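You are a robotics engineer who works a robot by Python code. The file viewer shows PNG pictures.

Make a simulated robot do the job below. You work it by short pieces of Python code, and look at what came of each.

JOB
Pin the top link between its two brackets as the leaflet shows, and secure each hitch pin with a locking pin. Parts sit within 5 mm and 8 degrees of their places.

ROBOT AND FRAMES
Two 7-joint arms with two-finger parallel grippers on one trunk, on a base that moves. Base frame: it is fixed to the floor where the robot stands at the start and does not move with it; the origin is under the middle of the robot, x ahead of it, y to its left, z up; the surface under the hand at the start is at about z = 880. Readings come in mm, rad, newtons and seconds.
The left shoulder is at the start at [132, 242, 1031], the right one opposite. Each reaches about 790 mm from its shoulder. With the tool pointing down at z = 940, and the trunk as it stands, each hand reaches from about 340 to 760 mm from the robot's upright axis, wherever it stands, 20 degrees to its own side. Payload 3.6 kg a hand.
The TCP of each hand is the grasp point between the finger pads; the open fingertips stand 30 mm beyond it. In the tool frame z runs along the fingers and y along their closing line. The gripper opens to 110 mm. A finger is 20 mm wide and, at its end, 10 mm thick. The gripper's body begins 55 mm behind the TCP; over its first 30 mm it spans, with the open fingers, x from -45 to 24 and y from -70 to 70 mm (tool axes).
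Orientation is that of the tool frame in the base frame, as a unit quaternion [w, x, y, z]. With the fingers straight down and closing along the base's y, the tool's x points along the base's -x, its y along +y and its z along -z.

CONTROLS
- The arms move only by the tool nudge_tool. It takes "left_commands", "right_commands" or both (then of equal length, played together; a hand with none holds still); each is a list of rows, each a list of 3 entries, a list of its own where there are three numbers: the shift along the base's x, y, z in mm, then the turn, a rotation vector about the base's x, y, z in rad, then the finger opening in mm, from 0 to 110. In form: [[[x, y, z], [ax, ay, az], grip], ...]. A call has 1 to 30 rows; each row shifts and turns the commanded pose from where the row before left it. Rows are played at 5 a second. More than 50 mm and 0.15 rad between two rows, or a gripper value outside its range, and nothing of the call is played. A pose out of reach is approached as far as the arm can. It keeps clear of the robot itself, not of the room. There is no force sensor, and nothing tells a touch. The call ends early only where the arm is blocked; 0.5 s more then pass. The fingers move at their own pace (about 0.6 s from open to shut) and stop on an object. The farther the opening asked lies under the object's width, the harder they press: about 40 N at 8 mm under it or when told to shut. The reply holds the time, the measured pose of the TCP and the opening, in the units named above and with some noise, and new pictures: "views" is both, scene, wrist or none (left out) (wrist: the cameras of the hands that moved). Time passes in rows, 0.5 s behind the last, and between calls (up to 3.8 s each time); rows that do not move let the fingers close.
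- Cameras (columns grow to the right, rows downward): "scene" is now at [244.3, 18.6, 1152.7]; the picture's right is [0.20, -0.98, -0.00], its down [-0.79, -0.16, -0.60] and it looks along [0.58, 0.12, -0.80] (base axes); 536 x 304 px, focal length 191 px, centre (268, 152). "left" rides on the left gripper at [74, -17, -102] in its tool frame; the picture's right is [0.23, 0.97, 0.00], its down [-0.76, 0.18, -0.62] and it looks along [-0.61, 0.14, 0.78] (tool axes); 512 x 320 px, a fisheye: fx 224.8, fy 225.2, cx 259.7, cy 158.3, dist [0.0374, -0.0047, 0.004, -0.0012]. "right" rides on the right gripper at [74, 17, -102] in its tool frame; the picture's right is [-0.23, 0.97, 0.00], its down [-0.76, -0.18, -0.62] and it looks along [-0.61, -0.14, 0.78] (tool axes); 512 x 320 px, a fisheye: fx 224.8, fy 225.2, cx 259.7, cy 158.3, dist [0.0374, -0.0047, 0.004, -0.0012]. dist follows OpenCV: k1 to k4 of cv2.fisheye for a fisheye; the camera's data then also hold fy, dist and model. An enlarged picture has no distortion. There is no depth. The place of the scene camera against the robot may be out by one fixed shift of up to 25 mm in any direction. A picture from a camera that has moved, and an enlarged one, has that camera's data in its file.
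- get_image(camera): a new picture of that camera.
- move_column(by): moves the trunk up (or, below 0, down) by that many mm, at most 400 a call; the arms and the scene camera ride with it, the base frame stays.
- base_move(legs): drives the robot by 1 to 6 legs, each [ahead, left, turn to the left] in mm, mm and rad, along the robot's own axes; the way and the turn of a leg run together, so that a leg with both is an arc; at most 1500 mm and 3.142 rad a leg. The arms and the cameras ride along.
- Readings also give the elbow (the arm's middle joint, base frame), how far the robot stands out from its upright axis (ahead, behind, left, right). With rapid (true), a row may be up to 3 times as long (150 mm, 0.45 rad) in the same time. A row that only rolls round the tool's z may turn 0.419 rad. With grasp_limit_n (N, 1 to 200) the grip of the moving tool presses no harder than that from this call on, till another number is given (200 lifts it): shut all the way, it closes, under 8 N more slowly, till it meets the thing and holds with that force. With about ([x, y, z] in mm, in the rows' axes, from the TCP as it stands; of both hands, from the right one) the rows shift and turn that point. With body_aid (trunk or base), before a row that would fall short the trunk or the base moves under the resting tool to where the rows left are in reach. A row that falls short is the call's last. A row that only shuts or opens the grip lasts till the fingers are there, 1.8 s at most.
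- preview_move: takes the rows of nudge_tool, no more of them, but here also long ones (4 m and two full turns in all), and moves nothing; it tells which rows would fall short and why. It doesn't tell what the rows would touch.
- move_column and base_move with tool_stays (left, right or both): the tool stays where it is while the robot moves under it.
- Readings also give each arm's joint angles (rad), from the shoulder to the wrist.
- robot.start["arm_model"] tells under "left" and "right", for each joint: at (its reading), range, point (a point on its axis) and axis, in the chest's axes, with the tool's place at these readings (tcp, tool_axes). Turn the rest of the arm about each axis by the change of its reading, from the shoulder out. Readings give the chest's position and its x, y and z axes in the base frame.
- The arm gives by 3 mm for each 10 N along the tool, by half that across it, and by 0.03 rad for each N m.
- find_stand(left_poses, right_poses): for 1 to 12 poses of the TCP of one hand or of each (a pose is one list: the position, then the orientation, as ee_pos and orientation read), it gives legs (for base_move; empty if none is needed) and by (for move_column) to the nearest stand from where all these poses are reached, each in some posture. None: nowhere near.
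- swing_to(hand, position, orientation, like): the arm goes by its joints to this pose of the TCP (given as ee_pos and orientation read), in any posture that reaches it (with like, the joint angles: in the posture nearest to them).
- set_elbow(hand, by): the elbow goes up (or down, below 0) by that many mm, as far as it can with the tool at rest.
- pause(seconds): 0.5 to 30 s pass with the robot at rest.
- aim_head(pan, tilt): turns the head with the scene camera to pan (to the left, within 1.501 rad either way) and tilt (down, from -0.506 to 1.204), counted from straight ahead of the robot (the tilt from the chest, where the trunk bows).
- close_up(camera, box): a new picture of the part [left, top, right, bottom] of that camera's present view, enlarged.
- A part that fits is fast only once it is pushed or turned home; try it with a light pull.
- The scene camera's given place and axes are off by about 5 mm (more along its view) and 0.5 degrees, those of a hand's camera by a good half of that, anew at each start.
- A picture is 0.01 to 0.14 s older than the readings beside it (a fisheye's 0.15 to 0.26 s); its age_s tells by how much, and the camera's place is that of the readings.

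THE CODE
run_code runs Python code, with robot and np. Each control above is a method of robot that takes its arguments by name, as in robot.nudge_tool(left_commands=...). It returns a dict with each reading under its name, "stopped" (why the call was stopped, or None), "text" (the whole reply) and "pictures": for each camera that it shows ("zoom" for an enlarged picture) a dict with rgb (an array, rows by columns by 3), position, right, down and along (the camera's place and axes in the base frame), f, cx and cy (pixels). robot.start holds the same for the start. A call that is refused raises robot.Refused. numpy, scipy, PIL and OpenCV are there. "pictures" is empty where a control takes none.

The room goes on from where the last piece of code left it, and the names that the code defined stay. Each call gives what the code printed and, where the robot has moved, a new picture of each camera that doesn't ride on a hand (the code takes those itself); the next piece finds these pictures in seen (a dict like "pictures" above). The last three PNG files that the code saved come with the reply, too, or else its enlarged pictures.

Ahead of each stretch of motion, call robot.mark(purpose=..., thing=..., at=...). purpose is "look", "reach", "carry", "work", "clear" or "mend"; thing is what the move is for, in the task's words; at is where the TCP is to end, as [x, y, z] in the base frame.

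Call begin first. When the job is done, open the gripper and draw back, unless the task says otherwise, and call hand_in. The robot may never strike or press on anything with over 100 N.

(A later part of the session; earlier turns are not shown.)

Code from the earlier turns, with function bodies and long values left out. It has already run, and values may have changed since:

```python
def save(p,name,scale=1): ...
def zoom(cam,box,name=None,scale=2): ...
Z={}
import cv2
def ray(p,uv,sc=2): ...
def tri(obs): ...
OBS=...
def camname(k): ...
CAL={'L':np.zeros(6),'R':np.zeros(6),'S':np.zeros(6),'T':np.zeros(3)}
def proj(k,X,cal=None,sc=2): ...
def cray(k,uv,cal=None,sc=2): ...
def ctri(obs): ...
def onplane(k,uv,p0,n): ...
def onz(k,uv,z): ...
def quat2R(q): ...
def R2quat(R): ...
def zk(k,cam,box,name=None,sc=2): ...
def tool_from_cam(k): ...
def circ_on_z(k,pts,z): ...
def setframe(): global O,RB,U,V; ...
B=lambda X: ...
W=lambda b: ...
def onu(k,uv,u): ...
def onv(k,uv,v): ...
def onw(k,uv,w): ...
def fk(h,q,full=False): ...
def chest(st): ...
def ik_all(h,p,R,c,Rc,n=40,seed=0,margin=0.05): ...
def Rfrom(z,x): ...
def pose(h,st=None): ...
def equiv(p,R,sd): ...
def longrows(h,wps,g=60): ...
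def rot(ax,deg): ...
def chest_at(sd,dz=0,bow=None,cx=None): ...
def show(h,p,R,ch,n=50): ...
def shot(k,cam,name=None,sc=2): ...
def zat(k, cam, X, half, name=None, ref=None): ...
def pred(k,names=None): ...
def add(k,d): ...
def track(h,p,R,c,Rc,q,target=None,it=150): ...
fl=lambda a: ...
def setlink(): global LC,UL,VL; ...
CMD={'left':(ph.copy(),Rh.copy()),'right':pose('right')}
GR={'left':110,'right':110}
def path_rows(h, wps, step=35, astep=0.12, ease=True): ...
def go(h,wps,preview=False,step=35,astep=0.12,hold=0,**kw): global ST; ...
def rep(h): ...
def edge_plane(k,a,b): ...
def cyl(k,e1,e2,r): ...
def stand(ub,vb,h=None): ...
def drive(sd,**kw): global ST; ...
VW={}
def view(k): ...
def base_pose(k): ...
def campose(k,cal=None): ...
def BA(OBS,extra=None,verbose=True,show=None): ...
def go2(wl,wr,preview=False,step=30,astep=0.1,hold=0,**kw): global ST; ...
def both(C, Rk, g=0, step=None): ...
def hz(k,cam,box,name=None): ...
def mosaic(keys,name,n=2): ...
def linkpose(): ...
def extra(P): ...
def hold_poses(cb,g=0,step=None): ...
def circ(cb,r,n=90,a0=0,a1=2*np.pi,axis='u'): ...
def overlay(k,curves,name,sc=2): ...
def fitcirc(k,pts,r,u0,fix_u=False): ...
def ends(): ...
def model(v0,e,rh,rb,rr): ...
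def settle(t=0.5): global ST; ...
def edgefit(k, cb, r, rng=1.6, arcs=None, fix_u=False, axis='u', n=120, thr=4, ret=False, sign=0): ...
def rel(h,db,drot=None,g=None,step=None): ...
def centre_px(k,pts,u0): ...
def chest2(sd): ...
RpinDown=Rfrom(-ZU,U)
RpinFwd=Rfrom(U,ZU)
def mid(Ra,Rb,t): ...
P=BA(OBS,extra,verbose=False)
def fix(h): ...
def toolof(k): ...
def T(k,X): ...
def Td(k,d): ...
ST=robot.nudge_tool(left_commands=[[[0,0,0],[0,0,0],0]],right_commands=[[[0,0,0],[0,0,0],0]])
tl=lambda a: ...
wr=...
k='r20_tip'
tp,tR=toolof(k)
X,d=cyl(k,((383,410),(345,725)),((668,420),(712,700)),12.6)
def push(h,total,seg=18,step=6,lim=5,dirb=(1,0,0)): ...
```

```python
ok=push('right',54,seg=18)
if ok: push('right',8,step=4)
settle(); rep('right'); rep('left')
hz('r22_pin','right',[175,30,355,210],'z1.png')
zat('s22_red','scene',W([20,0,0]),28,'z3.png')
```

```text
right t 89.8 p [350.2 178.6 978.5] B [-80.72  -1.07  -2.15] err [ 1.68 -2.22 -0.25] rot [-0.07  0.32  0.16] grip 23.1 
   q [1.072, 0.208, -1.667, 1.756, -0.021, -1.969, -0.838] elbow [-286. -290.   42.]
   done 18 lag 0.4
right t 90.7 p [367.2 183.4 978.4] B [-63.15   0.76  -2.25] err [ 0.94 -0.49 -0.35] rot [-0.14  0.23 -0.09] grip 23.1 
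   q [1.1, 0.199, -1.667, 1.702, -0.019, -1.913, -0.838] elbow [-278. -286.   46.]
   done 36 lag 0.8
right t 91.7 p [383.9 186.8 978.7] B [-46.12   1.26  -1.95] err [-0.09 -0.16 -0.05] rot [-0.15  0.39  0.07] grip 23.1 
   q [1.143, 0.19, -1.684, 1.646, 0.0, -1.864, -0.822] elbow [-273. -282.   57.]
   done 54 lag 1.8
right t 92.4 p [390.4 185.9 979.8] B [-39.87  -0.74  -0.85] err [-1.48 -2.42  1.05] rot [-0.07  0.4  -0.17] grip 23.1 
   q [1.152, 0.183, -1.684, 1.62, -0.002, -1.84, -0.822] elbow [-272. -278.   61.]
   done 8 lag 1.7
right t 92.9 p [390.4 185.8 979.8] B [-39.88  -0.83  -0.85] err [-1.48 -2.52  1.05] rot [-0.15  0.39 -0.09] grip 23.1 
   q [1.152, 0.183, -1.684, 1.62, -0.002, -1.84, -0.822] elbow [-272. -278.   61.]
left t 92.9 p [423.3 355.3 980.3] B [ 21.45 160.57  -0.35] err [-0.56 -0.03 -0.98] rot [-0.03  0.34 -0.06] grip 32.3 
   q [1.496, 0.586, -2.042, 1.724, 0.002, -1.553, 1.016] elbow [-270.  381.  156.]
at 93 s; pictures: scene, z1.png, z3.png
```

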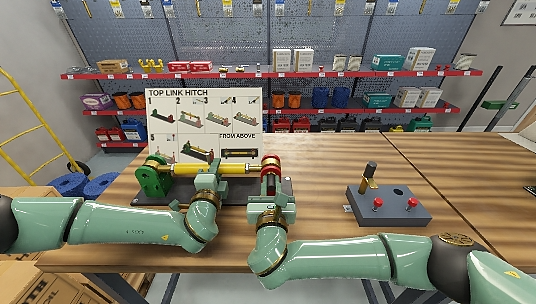

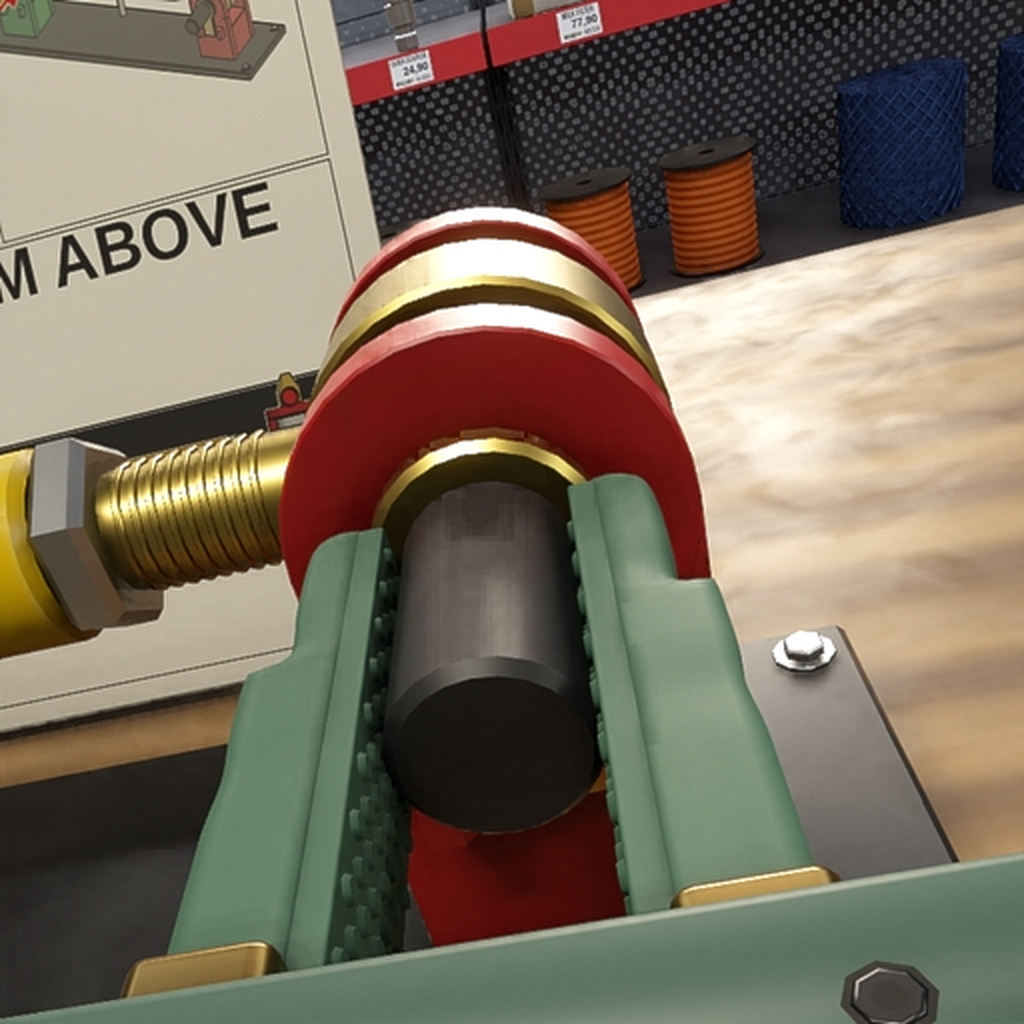

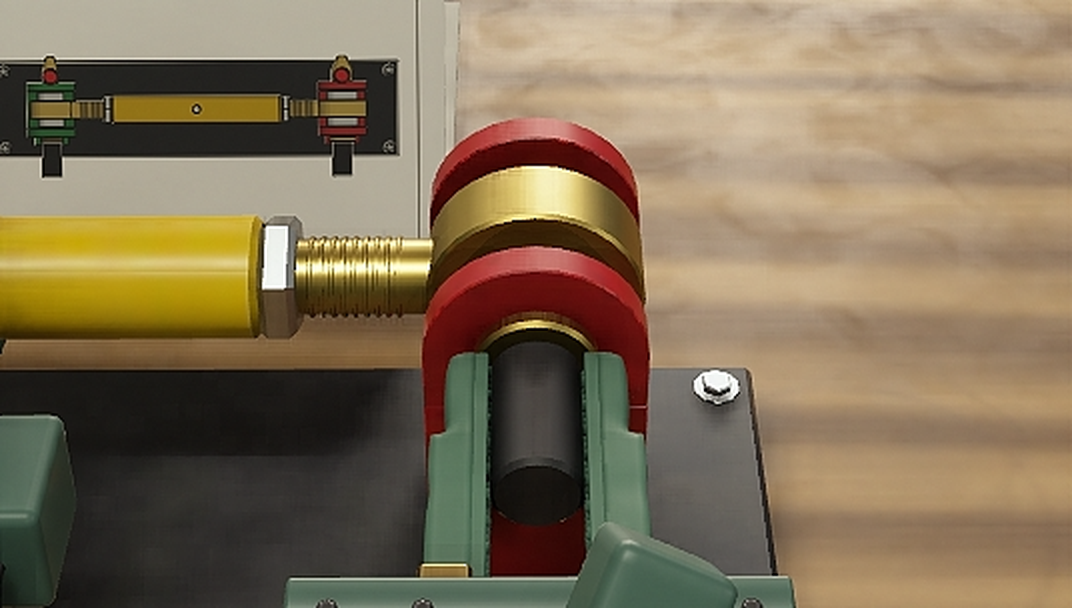

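```python
push('right',4,step=4); settle()
hz('r23_pin','right',[175,30,355,210],'z1.png')
def shift(k1,k2,box):
    a=cv2.cvtColor(Z[k1]['rgb'].astype(np.uint8),cv2.COLOR_RGB2GRAY).astype(np.float32); b=cv2.cvtColor(Z[k2]['rgb'].astype(np.uint8),cv2.COLOR_RGB2GRAY).astype(np.float32)
    x0,y0,x1,y1=[v//2 for v in box]; m=14
    r=cv2.matchTemplate(b[max(y0-m,0):y1+m,max(x0-m,0):x1+m],a[y0:y1,x0:x1],cv2.TM_CCOEFF_NORMED); j,i=np.unravel_index(r.argmax(),r.shape)
    def sp(f,n): return 0 if n in (0,len(f)-1) else 0.5*(f[n-1]-f[n+1])/(f[n-1]-2*f[n]+f[n+1])
    return np.array([2*(i+sp(r[j],i)-min(m,x0)),2*(j+sp(r[:,i],j)-min(m,y0)),r.max()])
print('ear',shift('r22_pin','r23_pin',(350,200,650,400)),'handle',shift('r22_pin','r23_pin',(410,630,570,720)),'collar',shift('r22_pin','r23_pin',(400,440,570,500)))
zat('s23_red','scene',W([20,0,0]),28,'z3.png')
print('scene collar',shift('s22_red','s23_red',(480,300,600,360)),'ear',shift('s22_red','s23_red',(430,110,650,290)))
```

```text
right t 93.4 p [390.4 185.9 979.8] B [-39.87  -0.74  -0.85] err [-5.42 -3.11  1.05] rot [-0.15  0.39 -0.09] grip 23.1 
   q [1.154, 0.182, -1.684, 1.613, -0.002, -1.836, -0.822] elbow [-272. -278.   61.]
   done 4 lag 4.0
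ear [ 0.18 -0.09  0.99] handle [-0.09 -0.08  1.  ] collar [0.16 0.17 1.  ]
scene collar [-0.66 -0.39  0.93] ear [-0.27  0.18  0.98]
at 94 s; pictures: scene, z1.png, z3.png
```

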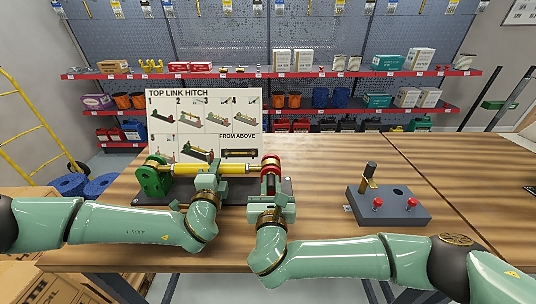

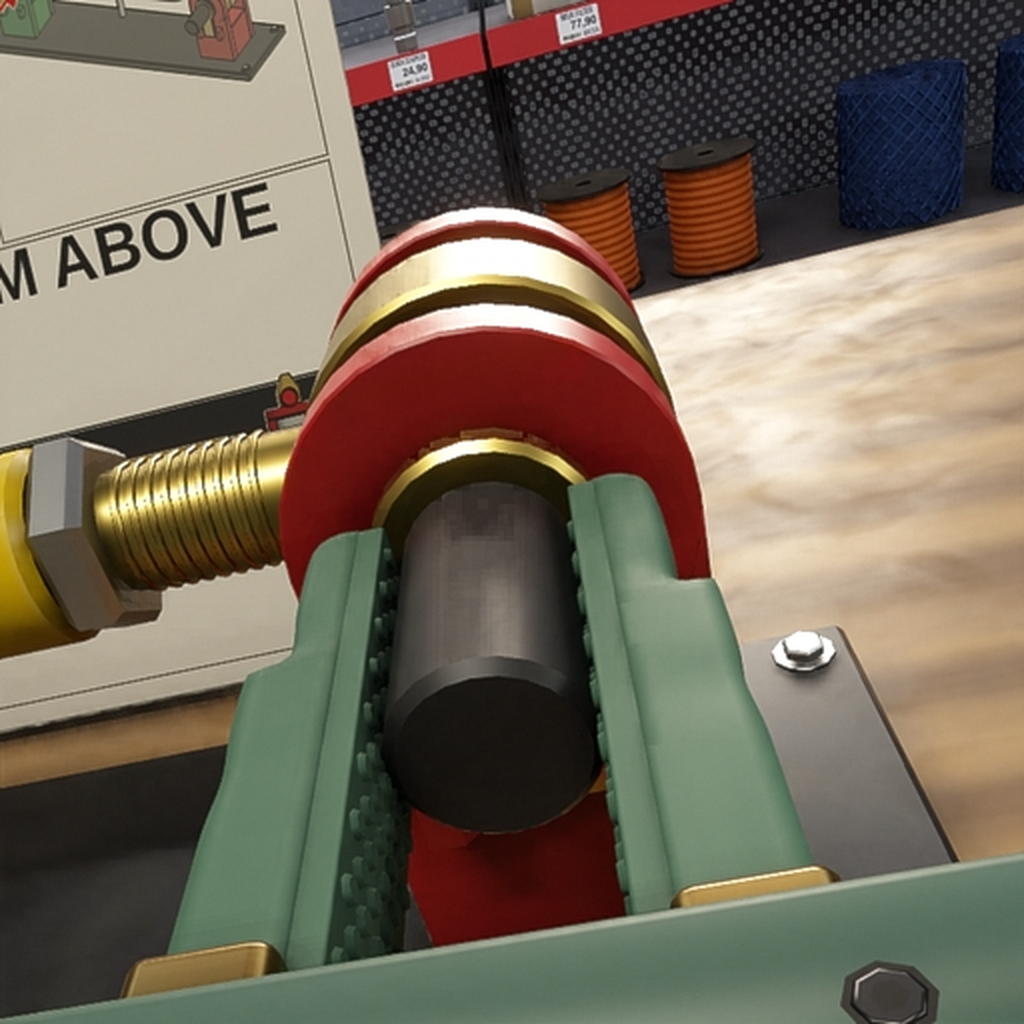

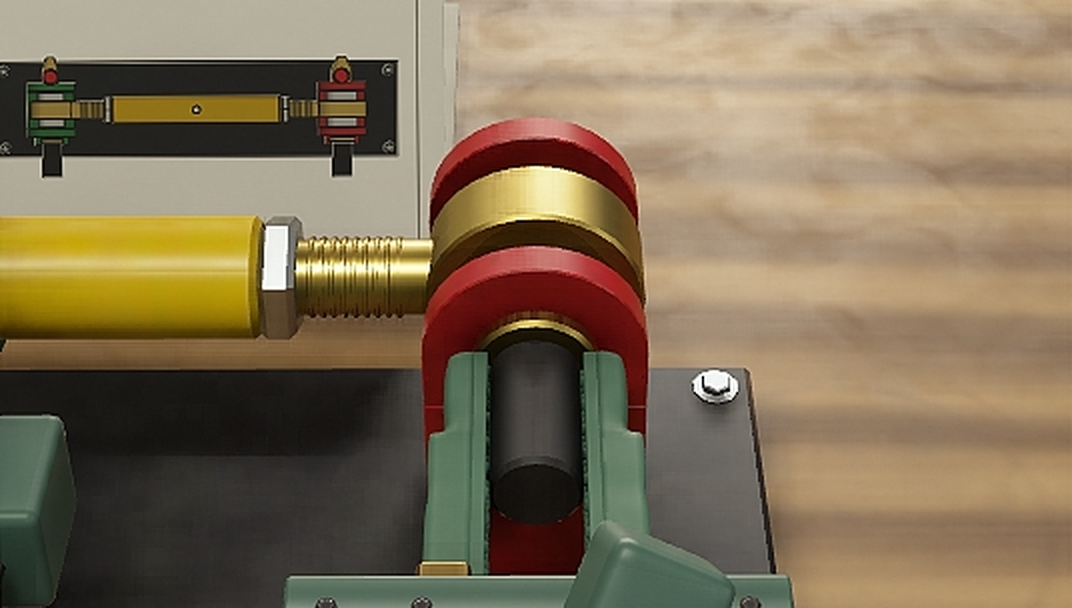

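```python
pgL=P['pinL']+[0,0,-12]
for ub,vb,hh in ((-540,-380,0.171),(-540,-300,0.171),(-540,-200,-0.15),(-530,-150,-0.3),(-540,-250,0.0)):
    cB=chest2(stand(ub,vb,hh)); print('stand',ub,vb,hh)
    for nm,h,p,R,q0_ in (('pick','left',pgL,RpinDown,[1.6,0.2,-1.4,1.2,2.2,-2.1,-1.2]),('lift','left',pgL+[0,0,75],RpinDown,[1.6,0.2,-1.4,1.2,2.2,-2.1,-1.2])):
        q,m,e,el=track(h,p,R,*cB,q0_); print('  ',nm,q,round(m,2),round(e,3),B(el).round())
for ub,vb,hh in ((-610,330,0.171),(-630,290,0.171)):
    cB=chest2(stand(ub,vb,hh)); print('stand',ub,vb,hh)
    for nm,h,p,R,q0_ in (('start','left',W([-154,360,0]),RpinFwd,[1.,0.1,-1.5,1.7,0,-1.9,-0.9]),('end','left',W([-39,360,0]),RpinFwd,[1.,0.1,-1.5,1.7,0,-1.9,-0.9]),
        ('hold','right',W([21,205,0]),Rfrom(U,-V),ST['left_joint angles'])):
        q,m,e,el=track(h,p,R,*cB,q0_); print('  ',nm,q,round(m,2),round(e,3),B(el).round())
```

```text
stand -540 -380 0.171
   pick [ 1.66  0.43 -1.51  1.48  2.18 -1.98 -1.44] 0.68 0.0 [-177.  -35.  215.]
   lift [ 1.83  0.42 -1.52  1.45  2.39 -2.09 -1.39] 0.48 0.0 [-178.  -38.  264.]
stand -540 -300 0.171
   pick [ 1.66  0.21 -1.49  1.32  2.17 -1.99 -1.37] 0.61 0.0 [-161.  -24.  213.]
   lift [ 1.8   0.19 -1.47  1.28  2.36 -2.12 -1.31] 0.5 0.0 [-163.  -28.  259.]
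stand -540 -200 -0.15
   pick [ 1.67  0.42 -1.51  1.49  2.18 -1.97 -1.1 ] 0.68 0.0 [-87.   9. 216.]
   lift [ 1.83  0.41 -1.52  1.46  2.39 -2.08 -1.05] 0.47 0.0 [-89.   6. 265.]
stand -530 -150 -0.3
   pick [ 1.67  0.51 -1.52  1.57  2.19 -1.96 -0.97] 0.67 0.0 [-47.  17. 218.]
   lift [ 1.85  0.5  -1.55  1.54  2.4  -2.06 -0.92] 0.47 0.0 [-51.  15. 269.]
stand -540 -250 0.0
   pick [ 1.66  0.33 -1.5   1.44  2.18 -1.98 -1.22] 0.68 0.0 [-120.   -3.  215.]
   lift [ 1.82  0.32 -1.5   1.4   2.38 -2.1  -1.16] 0.48 0.0 [-122.   -6.  263.]
stand -610 330 0.171
   start [ 0.77  0.34 -1.48  2.03 -0.28 -1.92 -1.09] 0.48 0.0 [-360.  649.  -18.]
   end [ 0.98  0.3  -1.45  1.7  -0.21 -1.63 -1.06] 0.71 0.0 [-310.  637.   25.]
   hold [ 1.    0.5  -1.35  1.64 -0.3  -1.29  0.47] 0.88 0.0 [-321.  -37.   44.]
stand -630 290 0.171
   start [ 0.85  0.48 -1.51  2.07 -0.22 -1.88 -1.02] 0.44 0.0 [-369.  648.    7.]
   end [ 0.98  0.4  -1.4   1.71 -0.25 -1.51 -1.09] 0.8 0.0 [-336.  627.   30.]
   hold [ 1.08  0.37 -1.42  1.49 -0.26 -1.32  0.52] 0.77 0.0 [-316.  -38.   54.]
at 94 s; pictures: none, as the robot has not moved
```

```python
robot.mark(purpose='clear',thing='hitch pin',at=fl(W([-100,0,0])))
go2([rel('left',[0,0,-3.3],rot(U,-1.1),step=3.5)],[rel('right',[-5,0,0],step=6)])
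ST=robot.nudge_tool(left_commands=[[[0,0,0],[0,0,0],58]],right_commands=[[[0,0,0],[0,0,0],50]]); GR.update(left=58,right=50)
go2([rel('left',[-58,0,0],step=20)],[rel('right',[-58,0,0],step=20)],hold=2)
hz('r24_pin','right',[175,30,355,210],'z1.png')
zat('s24_red','scene',W([10,0,-10]),28,'z2.png'); zat('s24_green','scene',W([10,360,-10]),28,'z3.png')
SA4=stand(-555,-250,0.0)
pl_,Rl_=equiv(pgL+[0,0,80],RpinDown,SA4); print(B(pl_))
fix('left'); fix('right')
RR_=Rfrom(U,-V)
wl=[(W([-55,150,70]),mid(CMD['left'][1],Rl_,0.25),56),(pl_+[0,0,10],mid(CMD['left'][1],Rl_,0.8),54),(pl_,Rl_,52)]
wr=[(W([-100,-20,60]),mid(CMD['right'][1],RR_,0.2),54),(W([-65,-105,125]),mid(CMD['right'][1],RR_,0.8),58),(W([-45,-130,130]),RR_,58)]
go2(wl,wr,preview=True,step=35,astep=0.14)
```

```text
left t 95.1 p [422.9 354.7 979. ] B [ 20.95 160.05  -1.65] err [-0.96 -0.63  1.02] rot [0.05 0.21 0.05] grip 32.3 
   q [1.484, 0.586, -2.033, 1.724, -0.005, -1.559, 1.03] elbow [-271.  383.  154.]
right t 95.1 p [390.5 185.6 979.7] B [-39.82  -1.05  -0.95] err [-0.39 -2.55  0.95] rot [-0.14  0.23  0.07] grip 23.1 
   q [1.15, 0.185, -1.684, 1.621, -0.005, -1.84, -0.824] elbow [-272. -282.   58.]
left t 98.2 p [364.2 344.8 979. ] B [-38.58 160.3   -1.65] err [-2.51 -0.63  1.02] rot [0.   0.04 0.11] grip 57.4 
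   q [1.417, 0.67, -2.012, 1.936, 0.0, -1.742, 1.026] elbow [-288.  405.  141.]
right t 98.2 p [334.  176.1 980.8] B [-97.11  -0.77   0.15] err [ 0.26 -2.16  2.05] rot [-0.14  0.23  0.07] grip 50.0 
   q [1.056, 0.206, -1.677, 1.791, -0.007, -2.021, -0.826] elbow [-287. -289.   33.]
[-59.29  67.06 117.28]
15 every row is in reach
at 98 s; pictures: scene, z1.png, z2.png, z3.png
```

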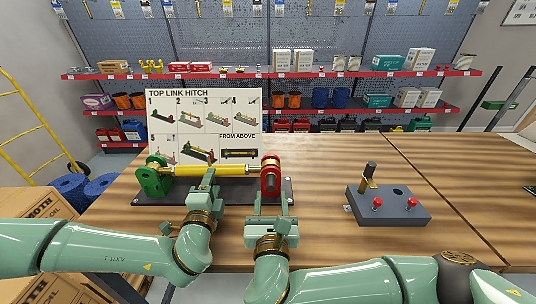

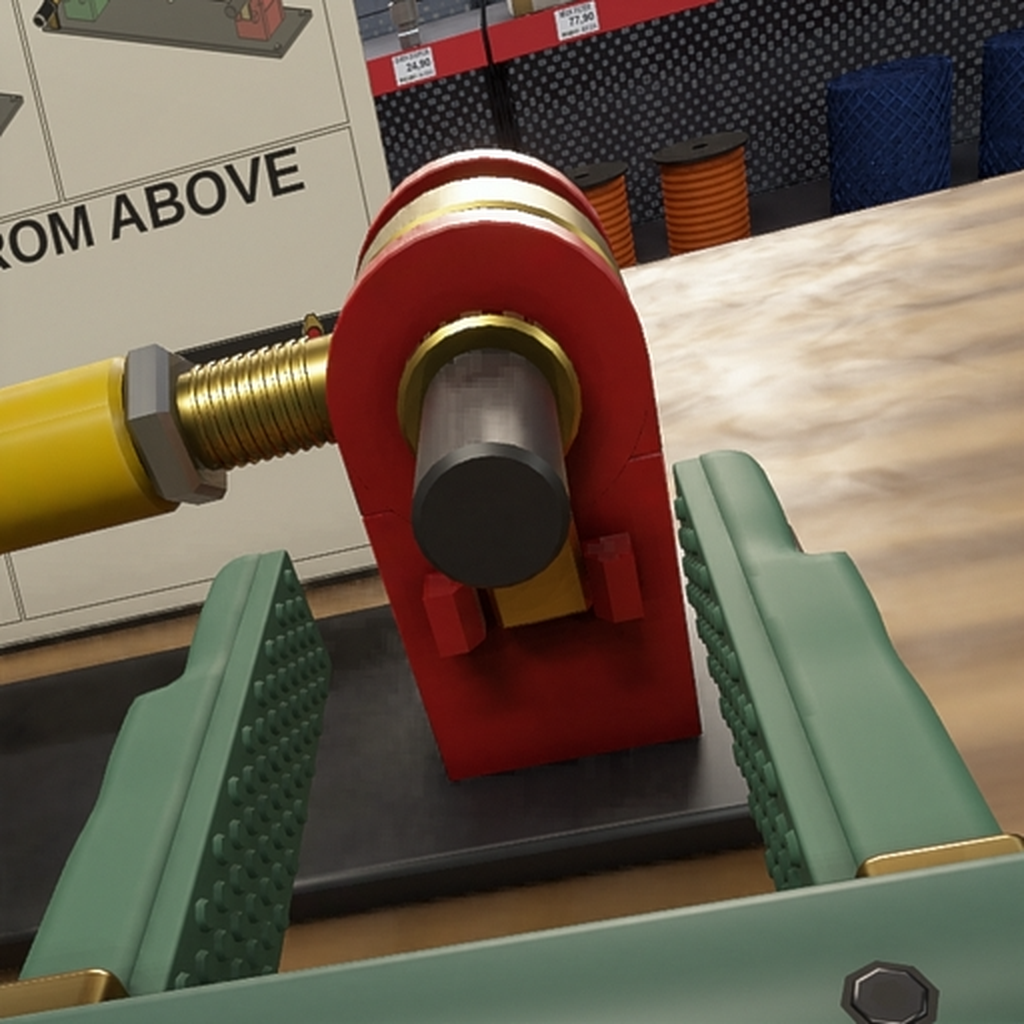

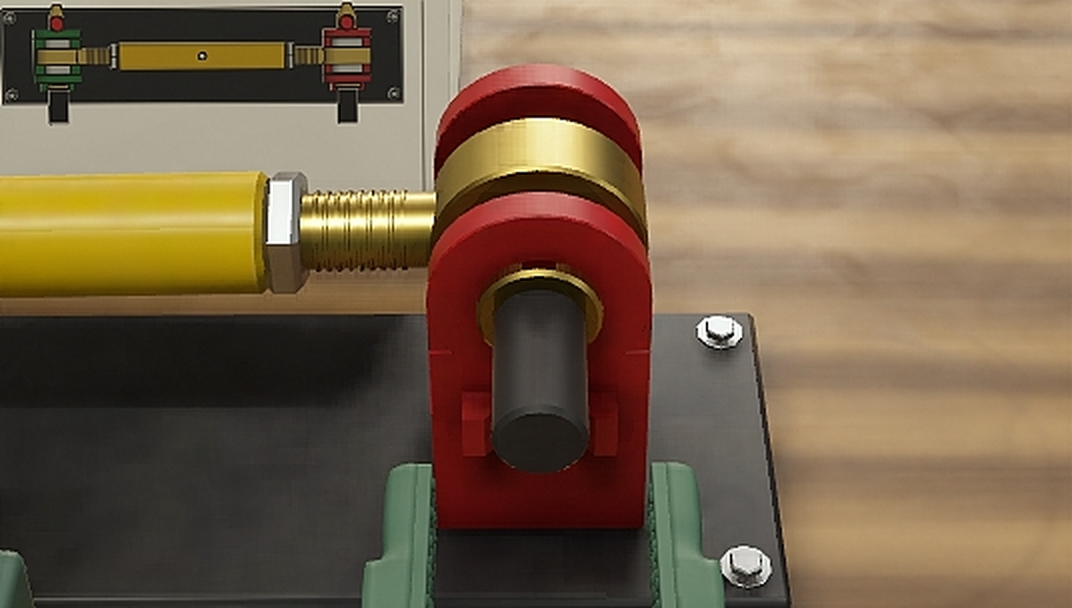

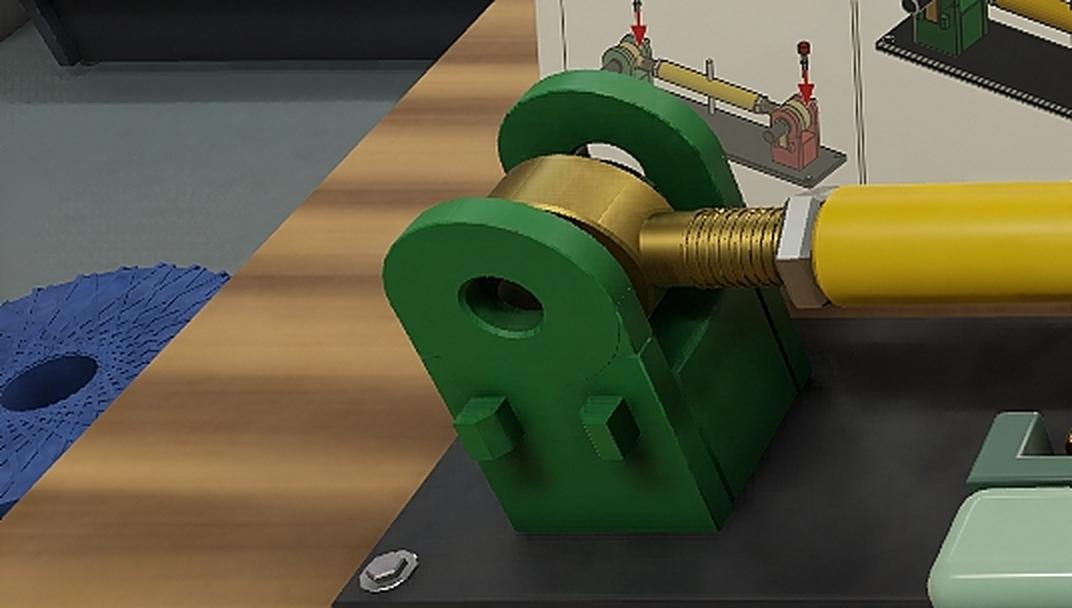

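```python
robot.mark(purpose='reach',thing='hitch pin',at=fl(pgL))
if go2(wl,wr,step=35,astep=0.14):
    drive(SA4); settle()
    shot('l20','left','l.png')
    zat('l20_pin','left',P['pinL']+[-20,-10,-45],75,'z1.png'); pred('l20_pin')
    zat('l20_red','left',W([40,0,0]),45,'z2.png'); pred('l20_red')
```

```text
left t 102.4 p [ 361.3  249.1 1098. ] B [-57.76  66.5  117.35] err [ 1.6  -0.29  0.07] rot [ 0.09  0.13 -0.09] grip 51.4 
   q [2.152, 0.227, -2.046, 1.302, 2.595, -1.642, -1.56] elbow [-251.  280.  351.]
right t 102.4 p [ 409.    58.  1109.4] B [ -43.36 -129.93  128.75] err [ 1.61  0.34 -1.25] rot [0.08 0.35 0.05] grip 56.9 
   q [0.887, 0.518, -1.009, 2.142, 0.007, -1.576, 0.049] elbow [-333. -384.   29.]
base [-75.6, -144.7, -0.007] want [ -74.66 -147.58    0.  ] None B [-555. -247. -981.]
left t 104.5 p [ 469.8  -75.4 1096.7] B [  -6.2  -271.75  116.05] err [0. 0. 0.] rot [0. 0. 0.] grip 51.4 
   q [2.152, 0.227, -2.046, 1.302, 2.595, -1.642, -1.56] elbow [-160.  -27.  351.]
right t 104.5 p [ 483.  -271.3 1108.3] B [ -26.61 -467.03  127.65] err [0. 0. 0.] rot [0. 0. 0.] grip 56.9 
   q [0.887, 0.518, -1.011, 2.143, 0.007, -1.578, 0.049] elbow [-356. -668.   31.]
l20_pin {'pinL': (499, 551), 'lockL': (480, 714), 'lockR': (880, 796), 'blk_nl': (300, 687), 'blk_nr': (989, 827), 'blk_fl': (384, 126), 'blk_nl0': (319, 616), 'tab': (299, 382)}
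l20_red {'boltA': (785, 873), 'boltB': (715, 558), 'red_nr': (708, 815), 'red_nl': (551, 776), 'red_hole_n': (393, 802), 'red_hole_f': (238, 518)}
at 105 s; pictures: scene, l.png, z1.png, z2.png
```

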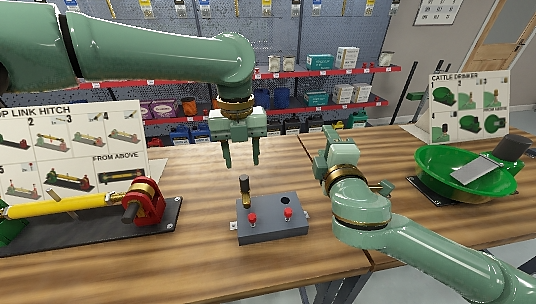

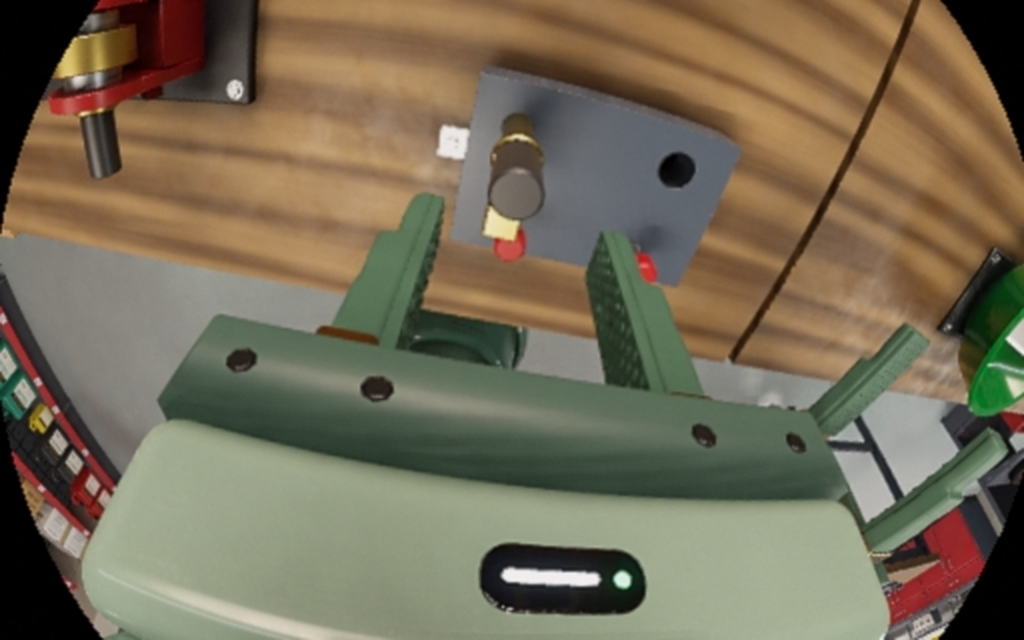

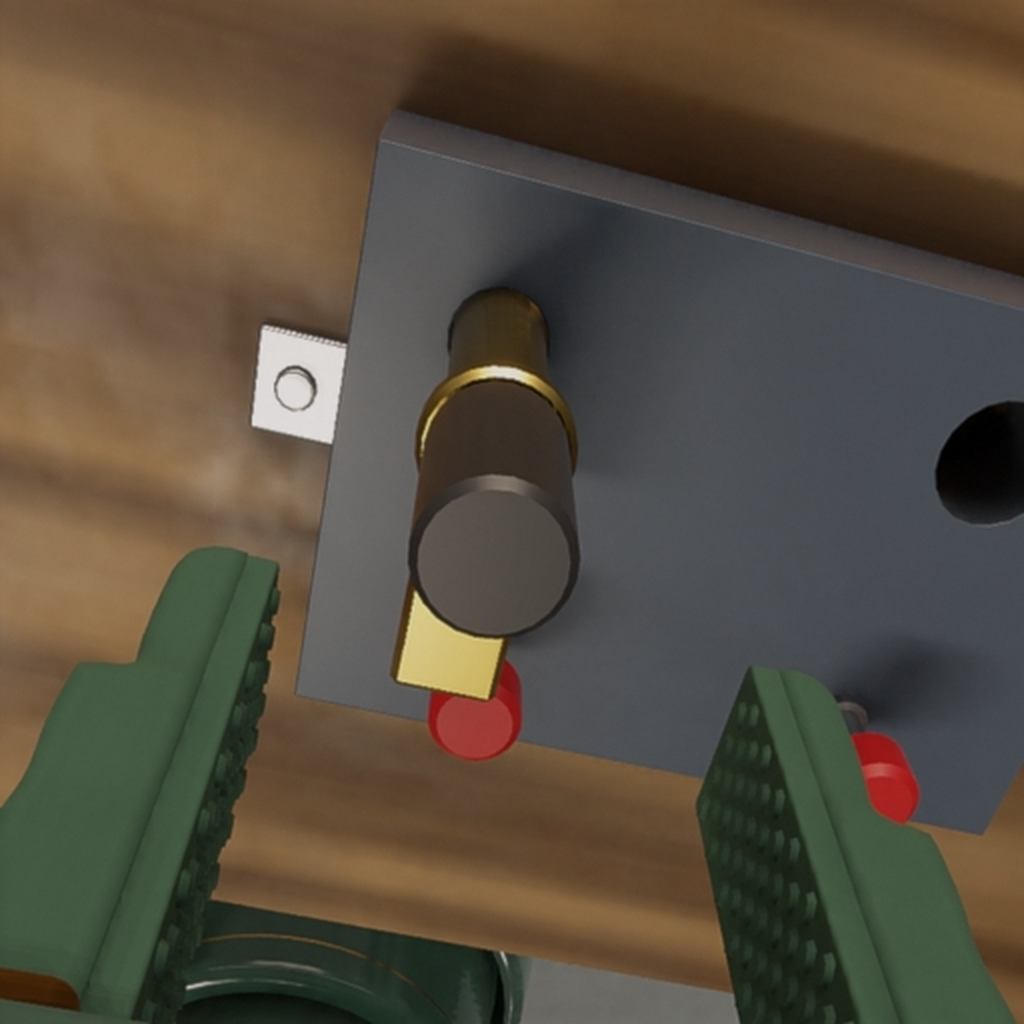

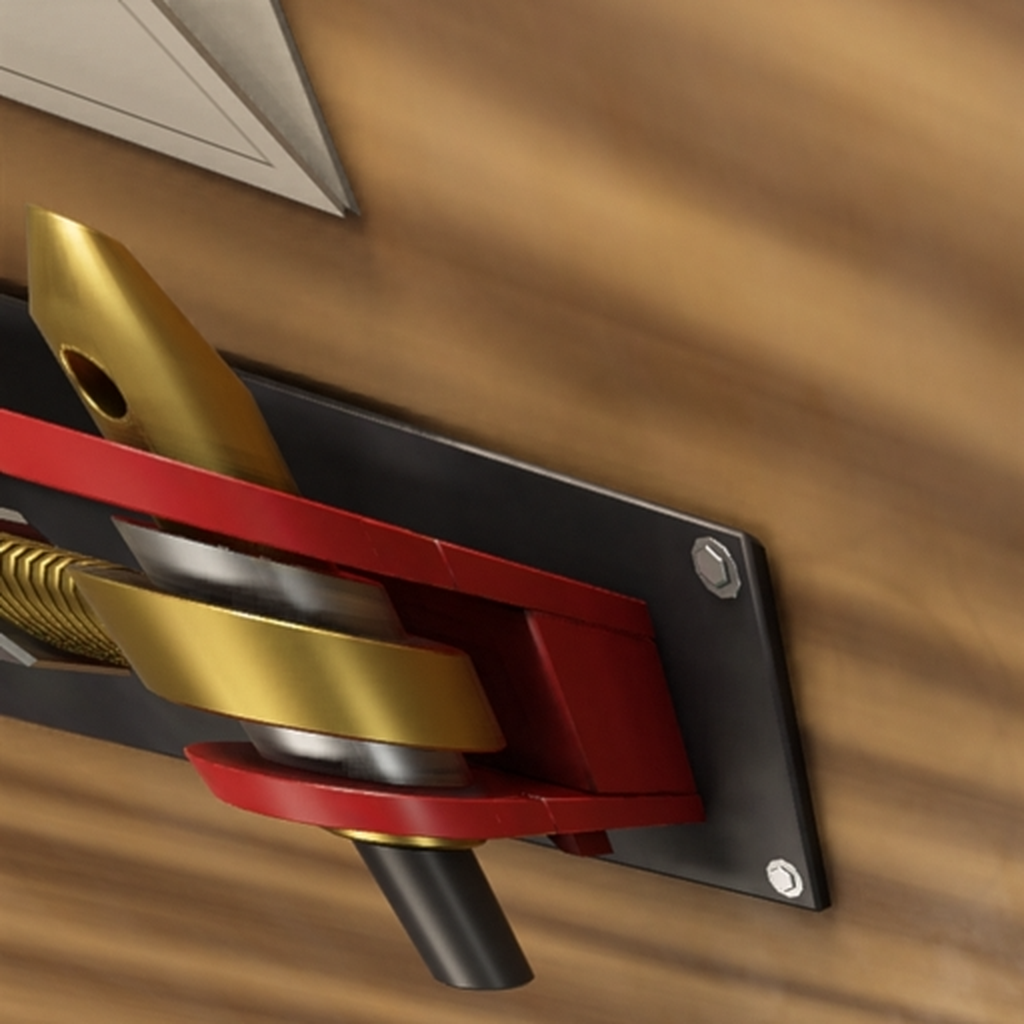

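```python
add('l20_pin',{'pinL':(494,562),'lockL':(474,722),'blk_nl':(295,694),'blk_nr':(983,834),'blk_fl':(380,138),'tab':(295,391)})
add('l20_red',{'boltA':(782,879),'boltB':(711,566),'red_nr':(704,821)})
P=BA(OBS,extra,verbose=False); setframe(); print(P['pinL'],VW['l20'][:3],CAL['L'][:3])
print('cross hole',onv('l20_red',(96,383),0),onw('l20_red',(96,383),12),'hole ends',onw('l20_red',(62,346),12),onw('l20_red',(124,418),12))
print('flag',onz('l20_pin',(394,682),984),onz('l20_pin',(492,699),984),'top',onz('l20_pin',(494,562),1029.9))
f_=(onz('l20_pin',(394,682),984)+onz('l20_pin',(492,699),984))/2-onz('l20_pin',(494,562),1029.9); print(np.degrees(np.arctan2(-f_[1],-f_[0])))
pgL=P['pinL']+[0,0,-12]
CMD['left']=(toolof('l20_pin')[0]*0.5+0.5*pose('left')[0],pose('left')[1])
go('left',[(pgL+[0,0,30],RpinDown,48,17),(pgL,RpinDown,44,10)],hold=2)
hz('l21_pin','left',[165,30,345,210],'z1.png')
```

```text
O [429.26 193.47 980.77] angle 9.7966720453449
[ 467.26  -73.36 1029.79] [ 0.36 -1.01 -0.03] [-0.13  4.13  0.6 ]
cross hole [74.96  0.   10.71] [74.89 -1.55 12.  ] hole ends [78.94  0.93 12.  ] [70.69 -3.13 12.  ]
flag [420.57 -72.44 984.  ] [424.31 -90.5  984.  ] top [ 467.45  -73.42 1029.9 ]
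10.142753404096558
left t 107.2 p [ 466.8  -73.8 1016.5] B [  -8.49 -269.76   35.73] err [-0.46 -0.44 -1.29] rot [ 0.35 -0.08 -0.17] grip 43.6 
   q [1.984, 0.25, -2.026, 1.358, 2.375, -1.517, -1.538] elbow [-144.  -26.  301.]
at 107 s; pictures: scene, z1.png
```

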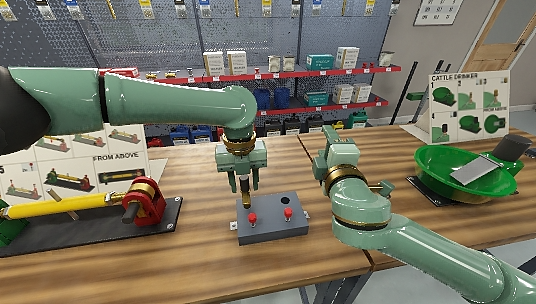

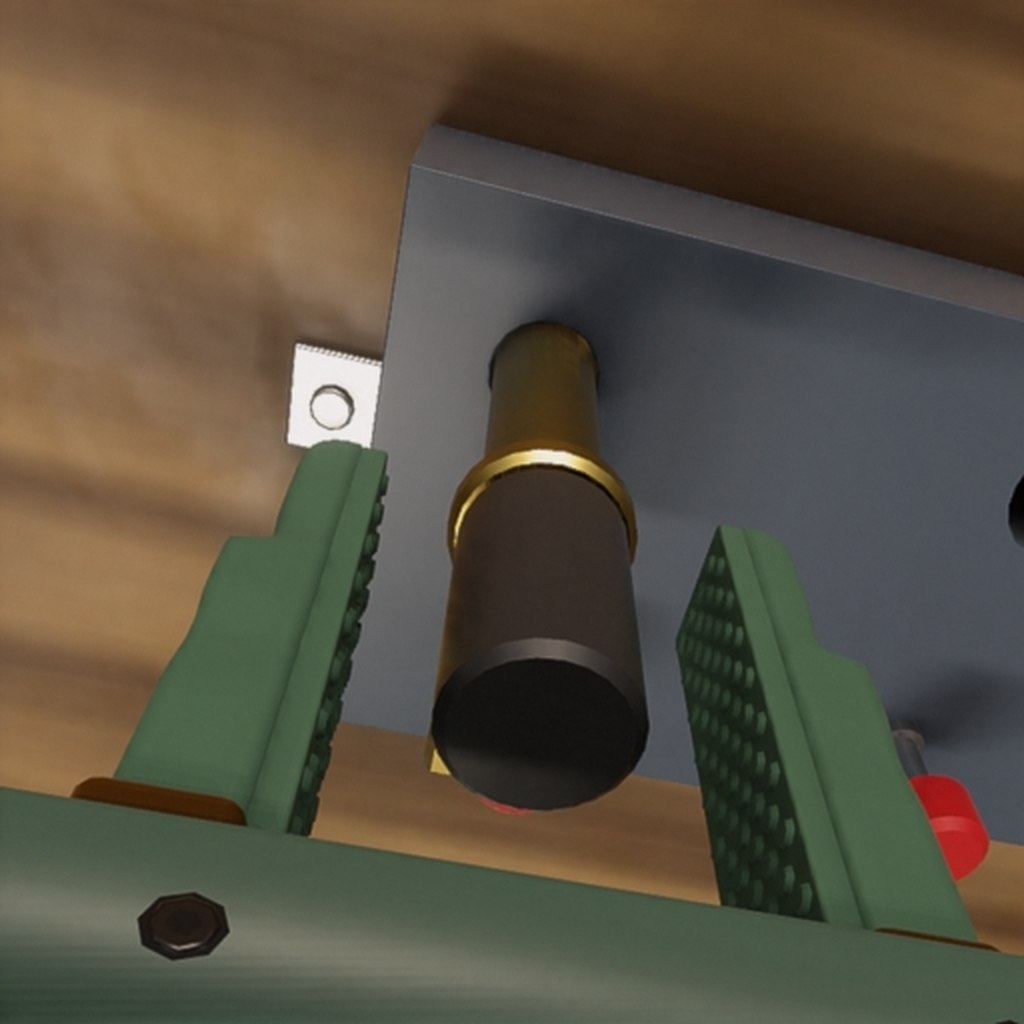

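```python
X,d=cyl('l21_pin',((452,570),(433,715)),((631,570),(648,725)),12); X=X+d*(1010-X[2])/d[2]; off_=T('l21_pin',X); print('handle in tool',off_,'top',T('l21_pin',onz('l21_pin',(540,732),1029.8)))
if abs(off_[1])>1.2: go('left',[(CMD['left'][0]+CMD['left'][1]@[0,off_[1],0],CMD['left'][1],36)])
ST=robot.nudge_tool(left_commands=[[[0,0,0],[0,0,0],0]]); GR['left']=0; rep('left'); GPL=pose('left')
hz('l22_pin','left',[165,30,345,210])
robot.mark(purpose='carry',thing='hitch pin',at=fl(W([-39,360,0])))
go('left',[rel('left',[0,0,12],step=6),rel('left',[0,0,72],step=15)],hold=2)
hz('l23_pin','left',[165,30,345,210],'z1.png')
zat('s25_pin','scene',pgL+[0,0,0],35,'z2.png')
print('handle',shift('l22_pin','l23_pin',(450,600,630,720)))
```

```text
handle in tool [-1.91  0.28  8.01] top [  0.12  -0.25 -11.79]
left t 108.2 p [ 466.8  -73.5 1016.9] B [  -8.43 -269.47   36.13] err [-0.46 -0.14 -0.89] rot [ 0.14 -0.33 -0.3 ] grip 22.8 
   q [1.984, 0.255, -2.025, 1.363, 2.37, -1.511, -1.538] elbow [-143.  -23.  302.]
left t 110.2 p [ 468.9  -71.8 1089.9] B [  -6.08 -268.15  109.13] err [1.64 1.56 0.11] rot [ 0.02 -0.23 -0.3 ] grip 22.8 
   q [2.093, 0.257, -1.967, 1.326, 2.522, -1.677, -1.506] elbow [-153.  -24.  334.]
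handle [0.09 0.11 1.  ]
at 110 s; pictures: scene, z1.png, z2.png
```

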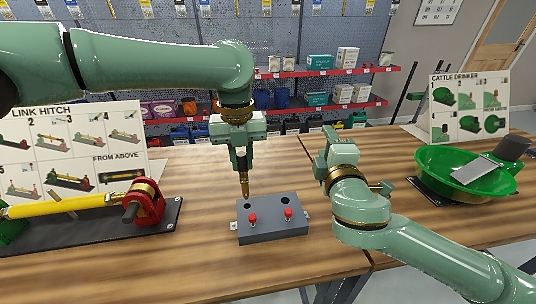

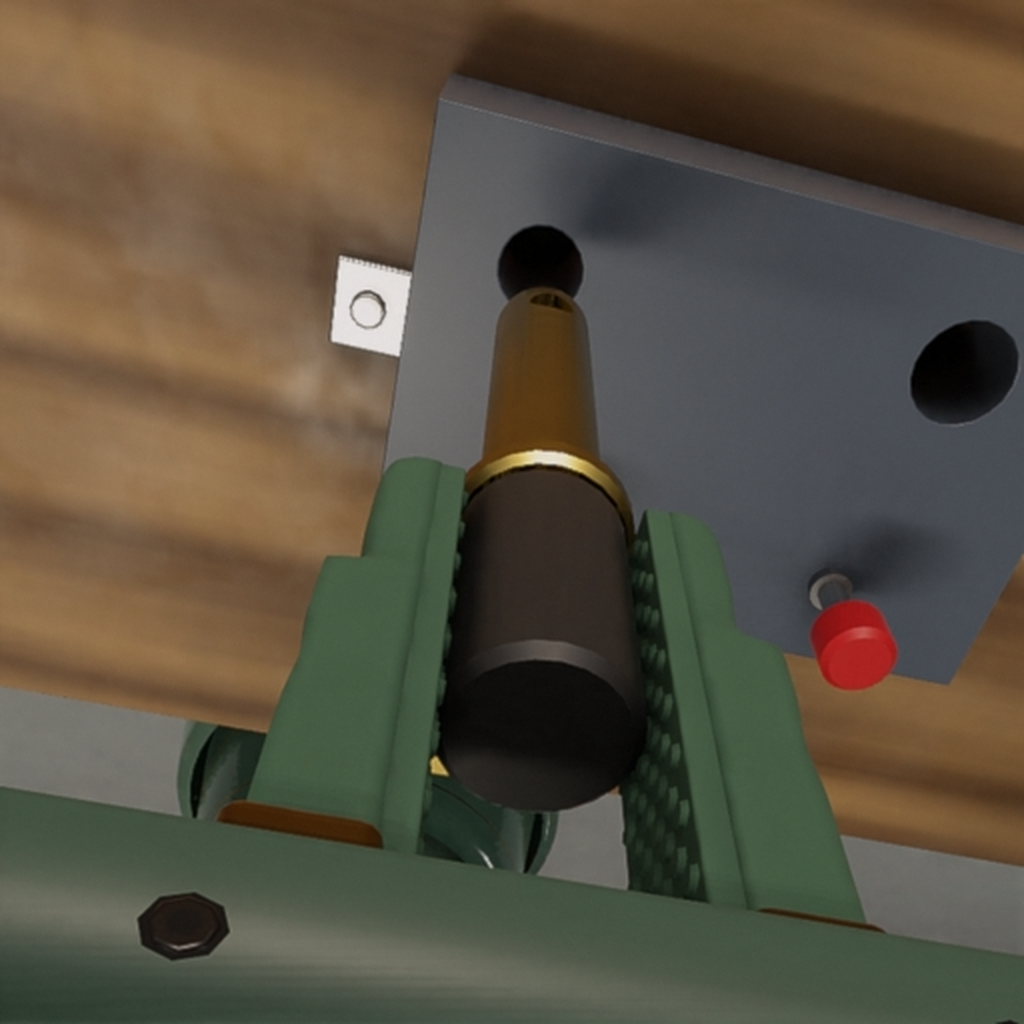

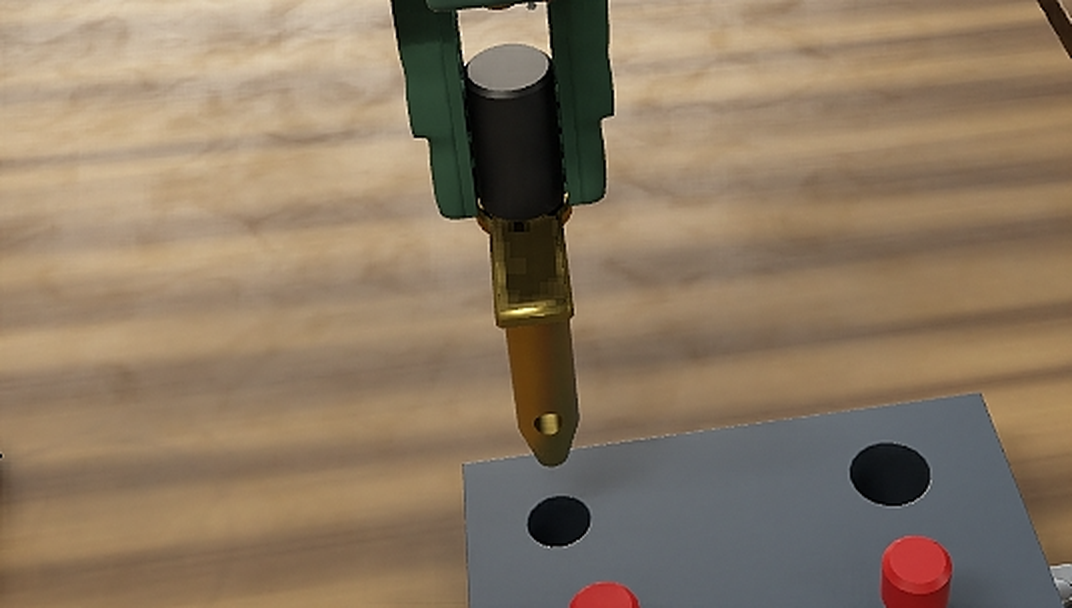

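```python
SB4=stand(-615,320,0.171)
pt,Rt_=equiv(W([-150,360,105]),RpinFwd,SB4); print(B(pt))
fix('left')
wl=[(W([-35,-275,130]),mid(RpinDown,Rt_,0.4),0),(pt,Rt_,0)]
go('left',wl+[equiv(W([-154,360,0]),RpinFwd,SB4)+(0,),equiv(W([-36,360,0]),RpinFwd,SB4)+(0,)],preview=True,step=35,astep=0.12)
```

```text
[ -90.32 -289.79  105.  ]
22 every row is in reach
at 110 s; pictures: scene
```

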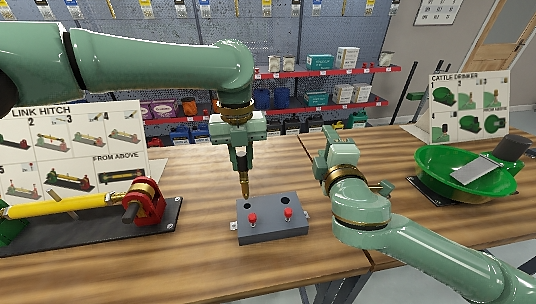

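```python
if go('left',wl,step=35,astep=0.12):
    drive(SB4); settle()
    shot('l24','left','l.png'); shot('r25','right','r.png')
```

```text
left t 113.5 p [ 387.1 -108.6 1084.8] B [ -92.94 -290.49  104.03] err [-2.47 -1.14 -0.97] rot [ 0.08  0.49 -0.02] grip 22.8 
   q [2.19, -0.157, -2.429, 2.246, 1.403, -2.449, 0.501] elbow [-183. -140.  356.]
base [-230.7, 398.0, 0.167] want [-231.22  404.16    0.17] None B [-616.  314. -981.]
left t 117.3 p [ 220.3  516.7 1085.4] B [-150.92  354.07  104.63] err [0. 0. 0.] rot [0. 0. 0.] grip 22.8 
   q [2.19, -0.164, -2.433, 2.241, 1.408, -2.457, 0.51] elbow [-271.  488.  354.]
right t 117.3 p [ 338.   372.8 1108.8] B [-59.42 192.24 128.03] err [0. 0. 0.] rot [0. 0. 0.] grip 56.9 
   q [0.881, 0.52, -1.014, 2.138, 0.0, -1.573, 0.054] elbow [-347.  -59.   35.]
at 118 s; pictures: scene, l.png, r.png
```

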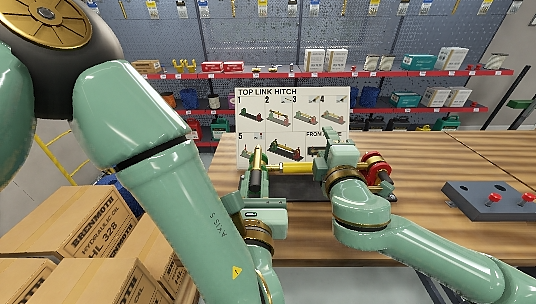

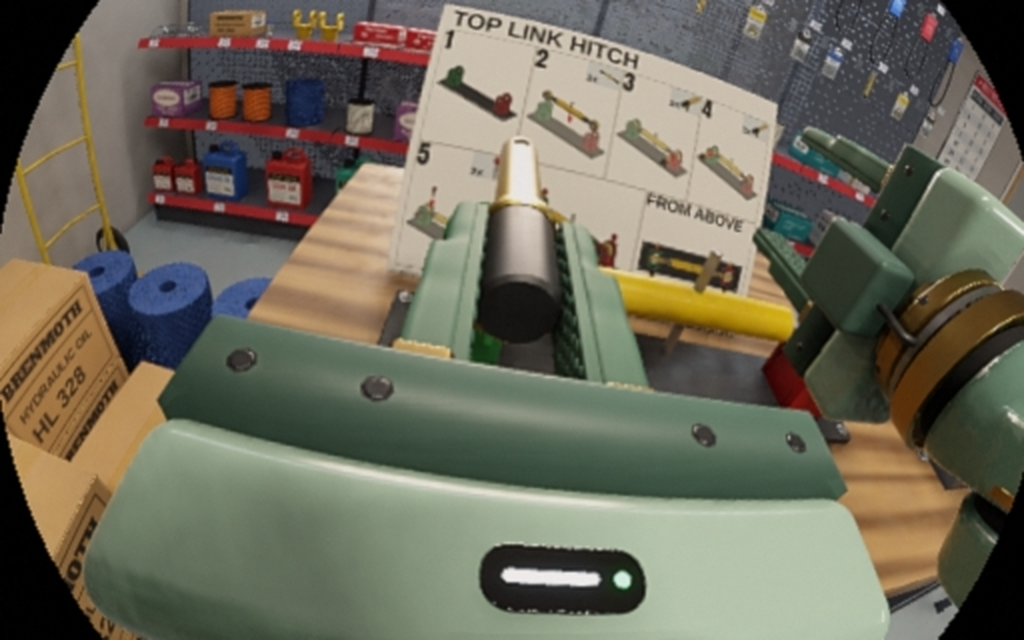

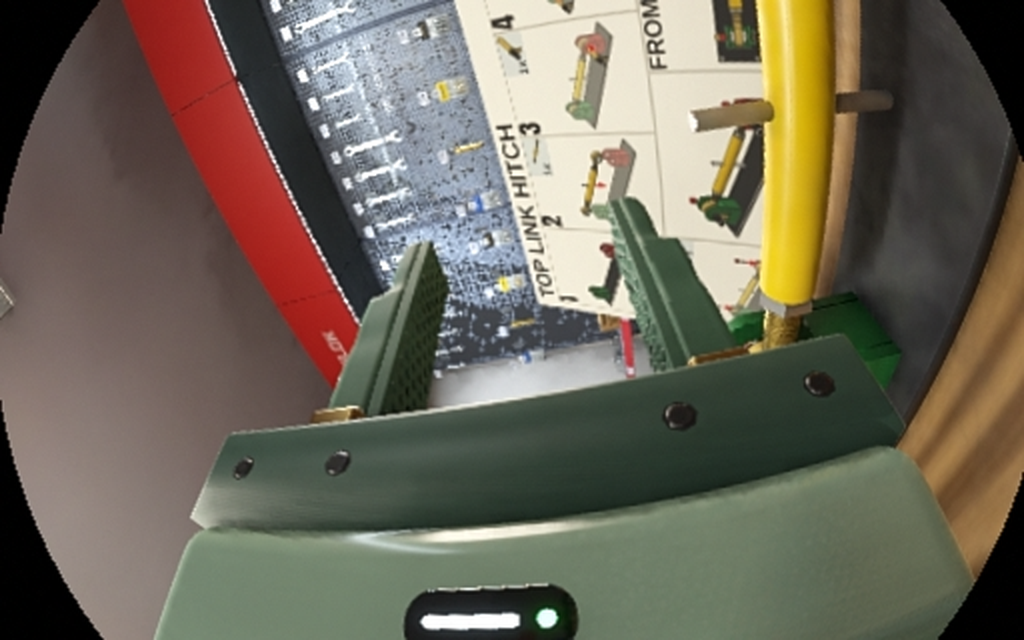

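```python
robot.mark(purpose='carry',thing='hitch pin',at=fl(W([-39,360,0])))
fix('left'); fix('right')
RRt=rot(U,-1.2)@RR_
Rlp=rot(V,-0.9)@RpinFwd
wl=[(W([-154,359,25]),Rlp,0),(W([-154,360,0]),Rlp,0,13)]
wr=[(W([-50,203,20]),RRt,58),(W([-36,205,-5]),RRt,58,15)]
go2(wl,wr,step=30,hold=2)
hz('l25_pin','left',[165,30,345,210],'z1.png'); hz('l25_tip','left',[220,45,300,125],'z2.png')
hz('r26_bar','right',[170,20,350,200],'z3.png')
```

```text
left t 119.6 p [215.9 521.8 979.2] B [-154.38  359.84   -1.57] err [-0.35 -0.22 -1.57] rot [ 0.17  0.02 -0.16] grip 22.8 
   q [1.789, -0.155, -2.564, 2.03, 1.429, -2.794, 0.745] elbow [-242.  490.  236.]
right t 119.6 p [359.7 390.8 975.6] B [-34.97 206.29  -5.17] err [ 0.79  1.44 -0.17] rot [ 0.21  0.18 -0.13] grip 56.9 
   q [0.78, 0.475, -1.196, 1.782, -0.4, -1.333, 0.316] elbow [-365.  -46.    5.]
at 120 s; pictures: scene, z1.png, z2.png, z3.png
```

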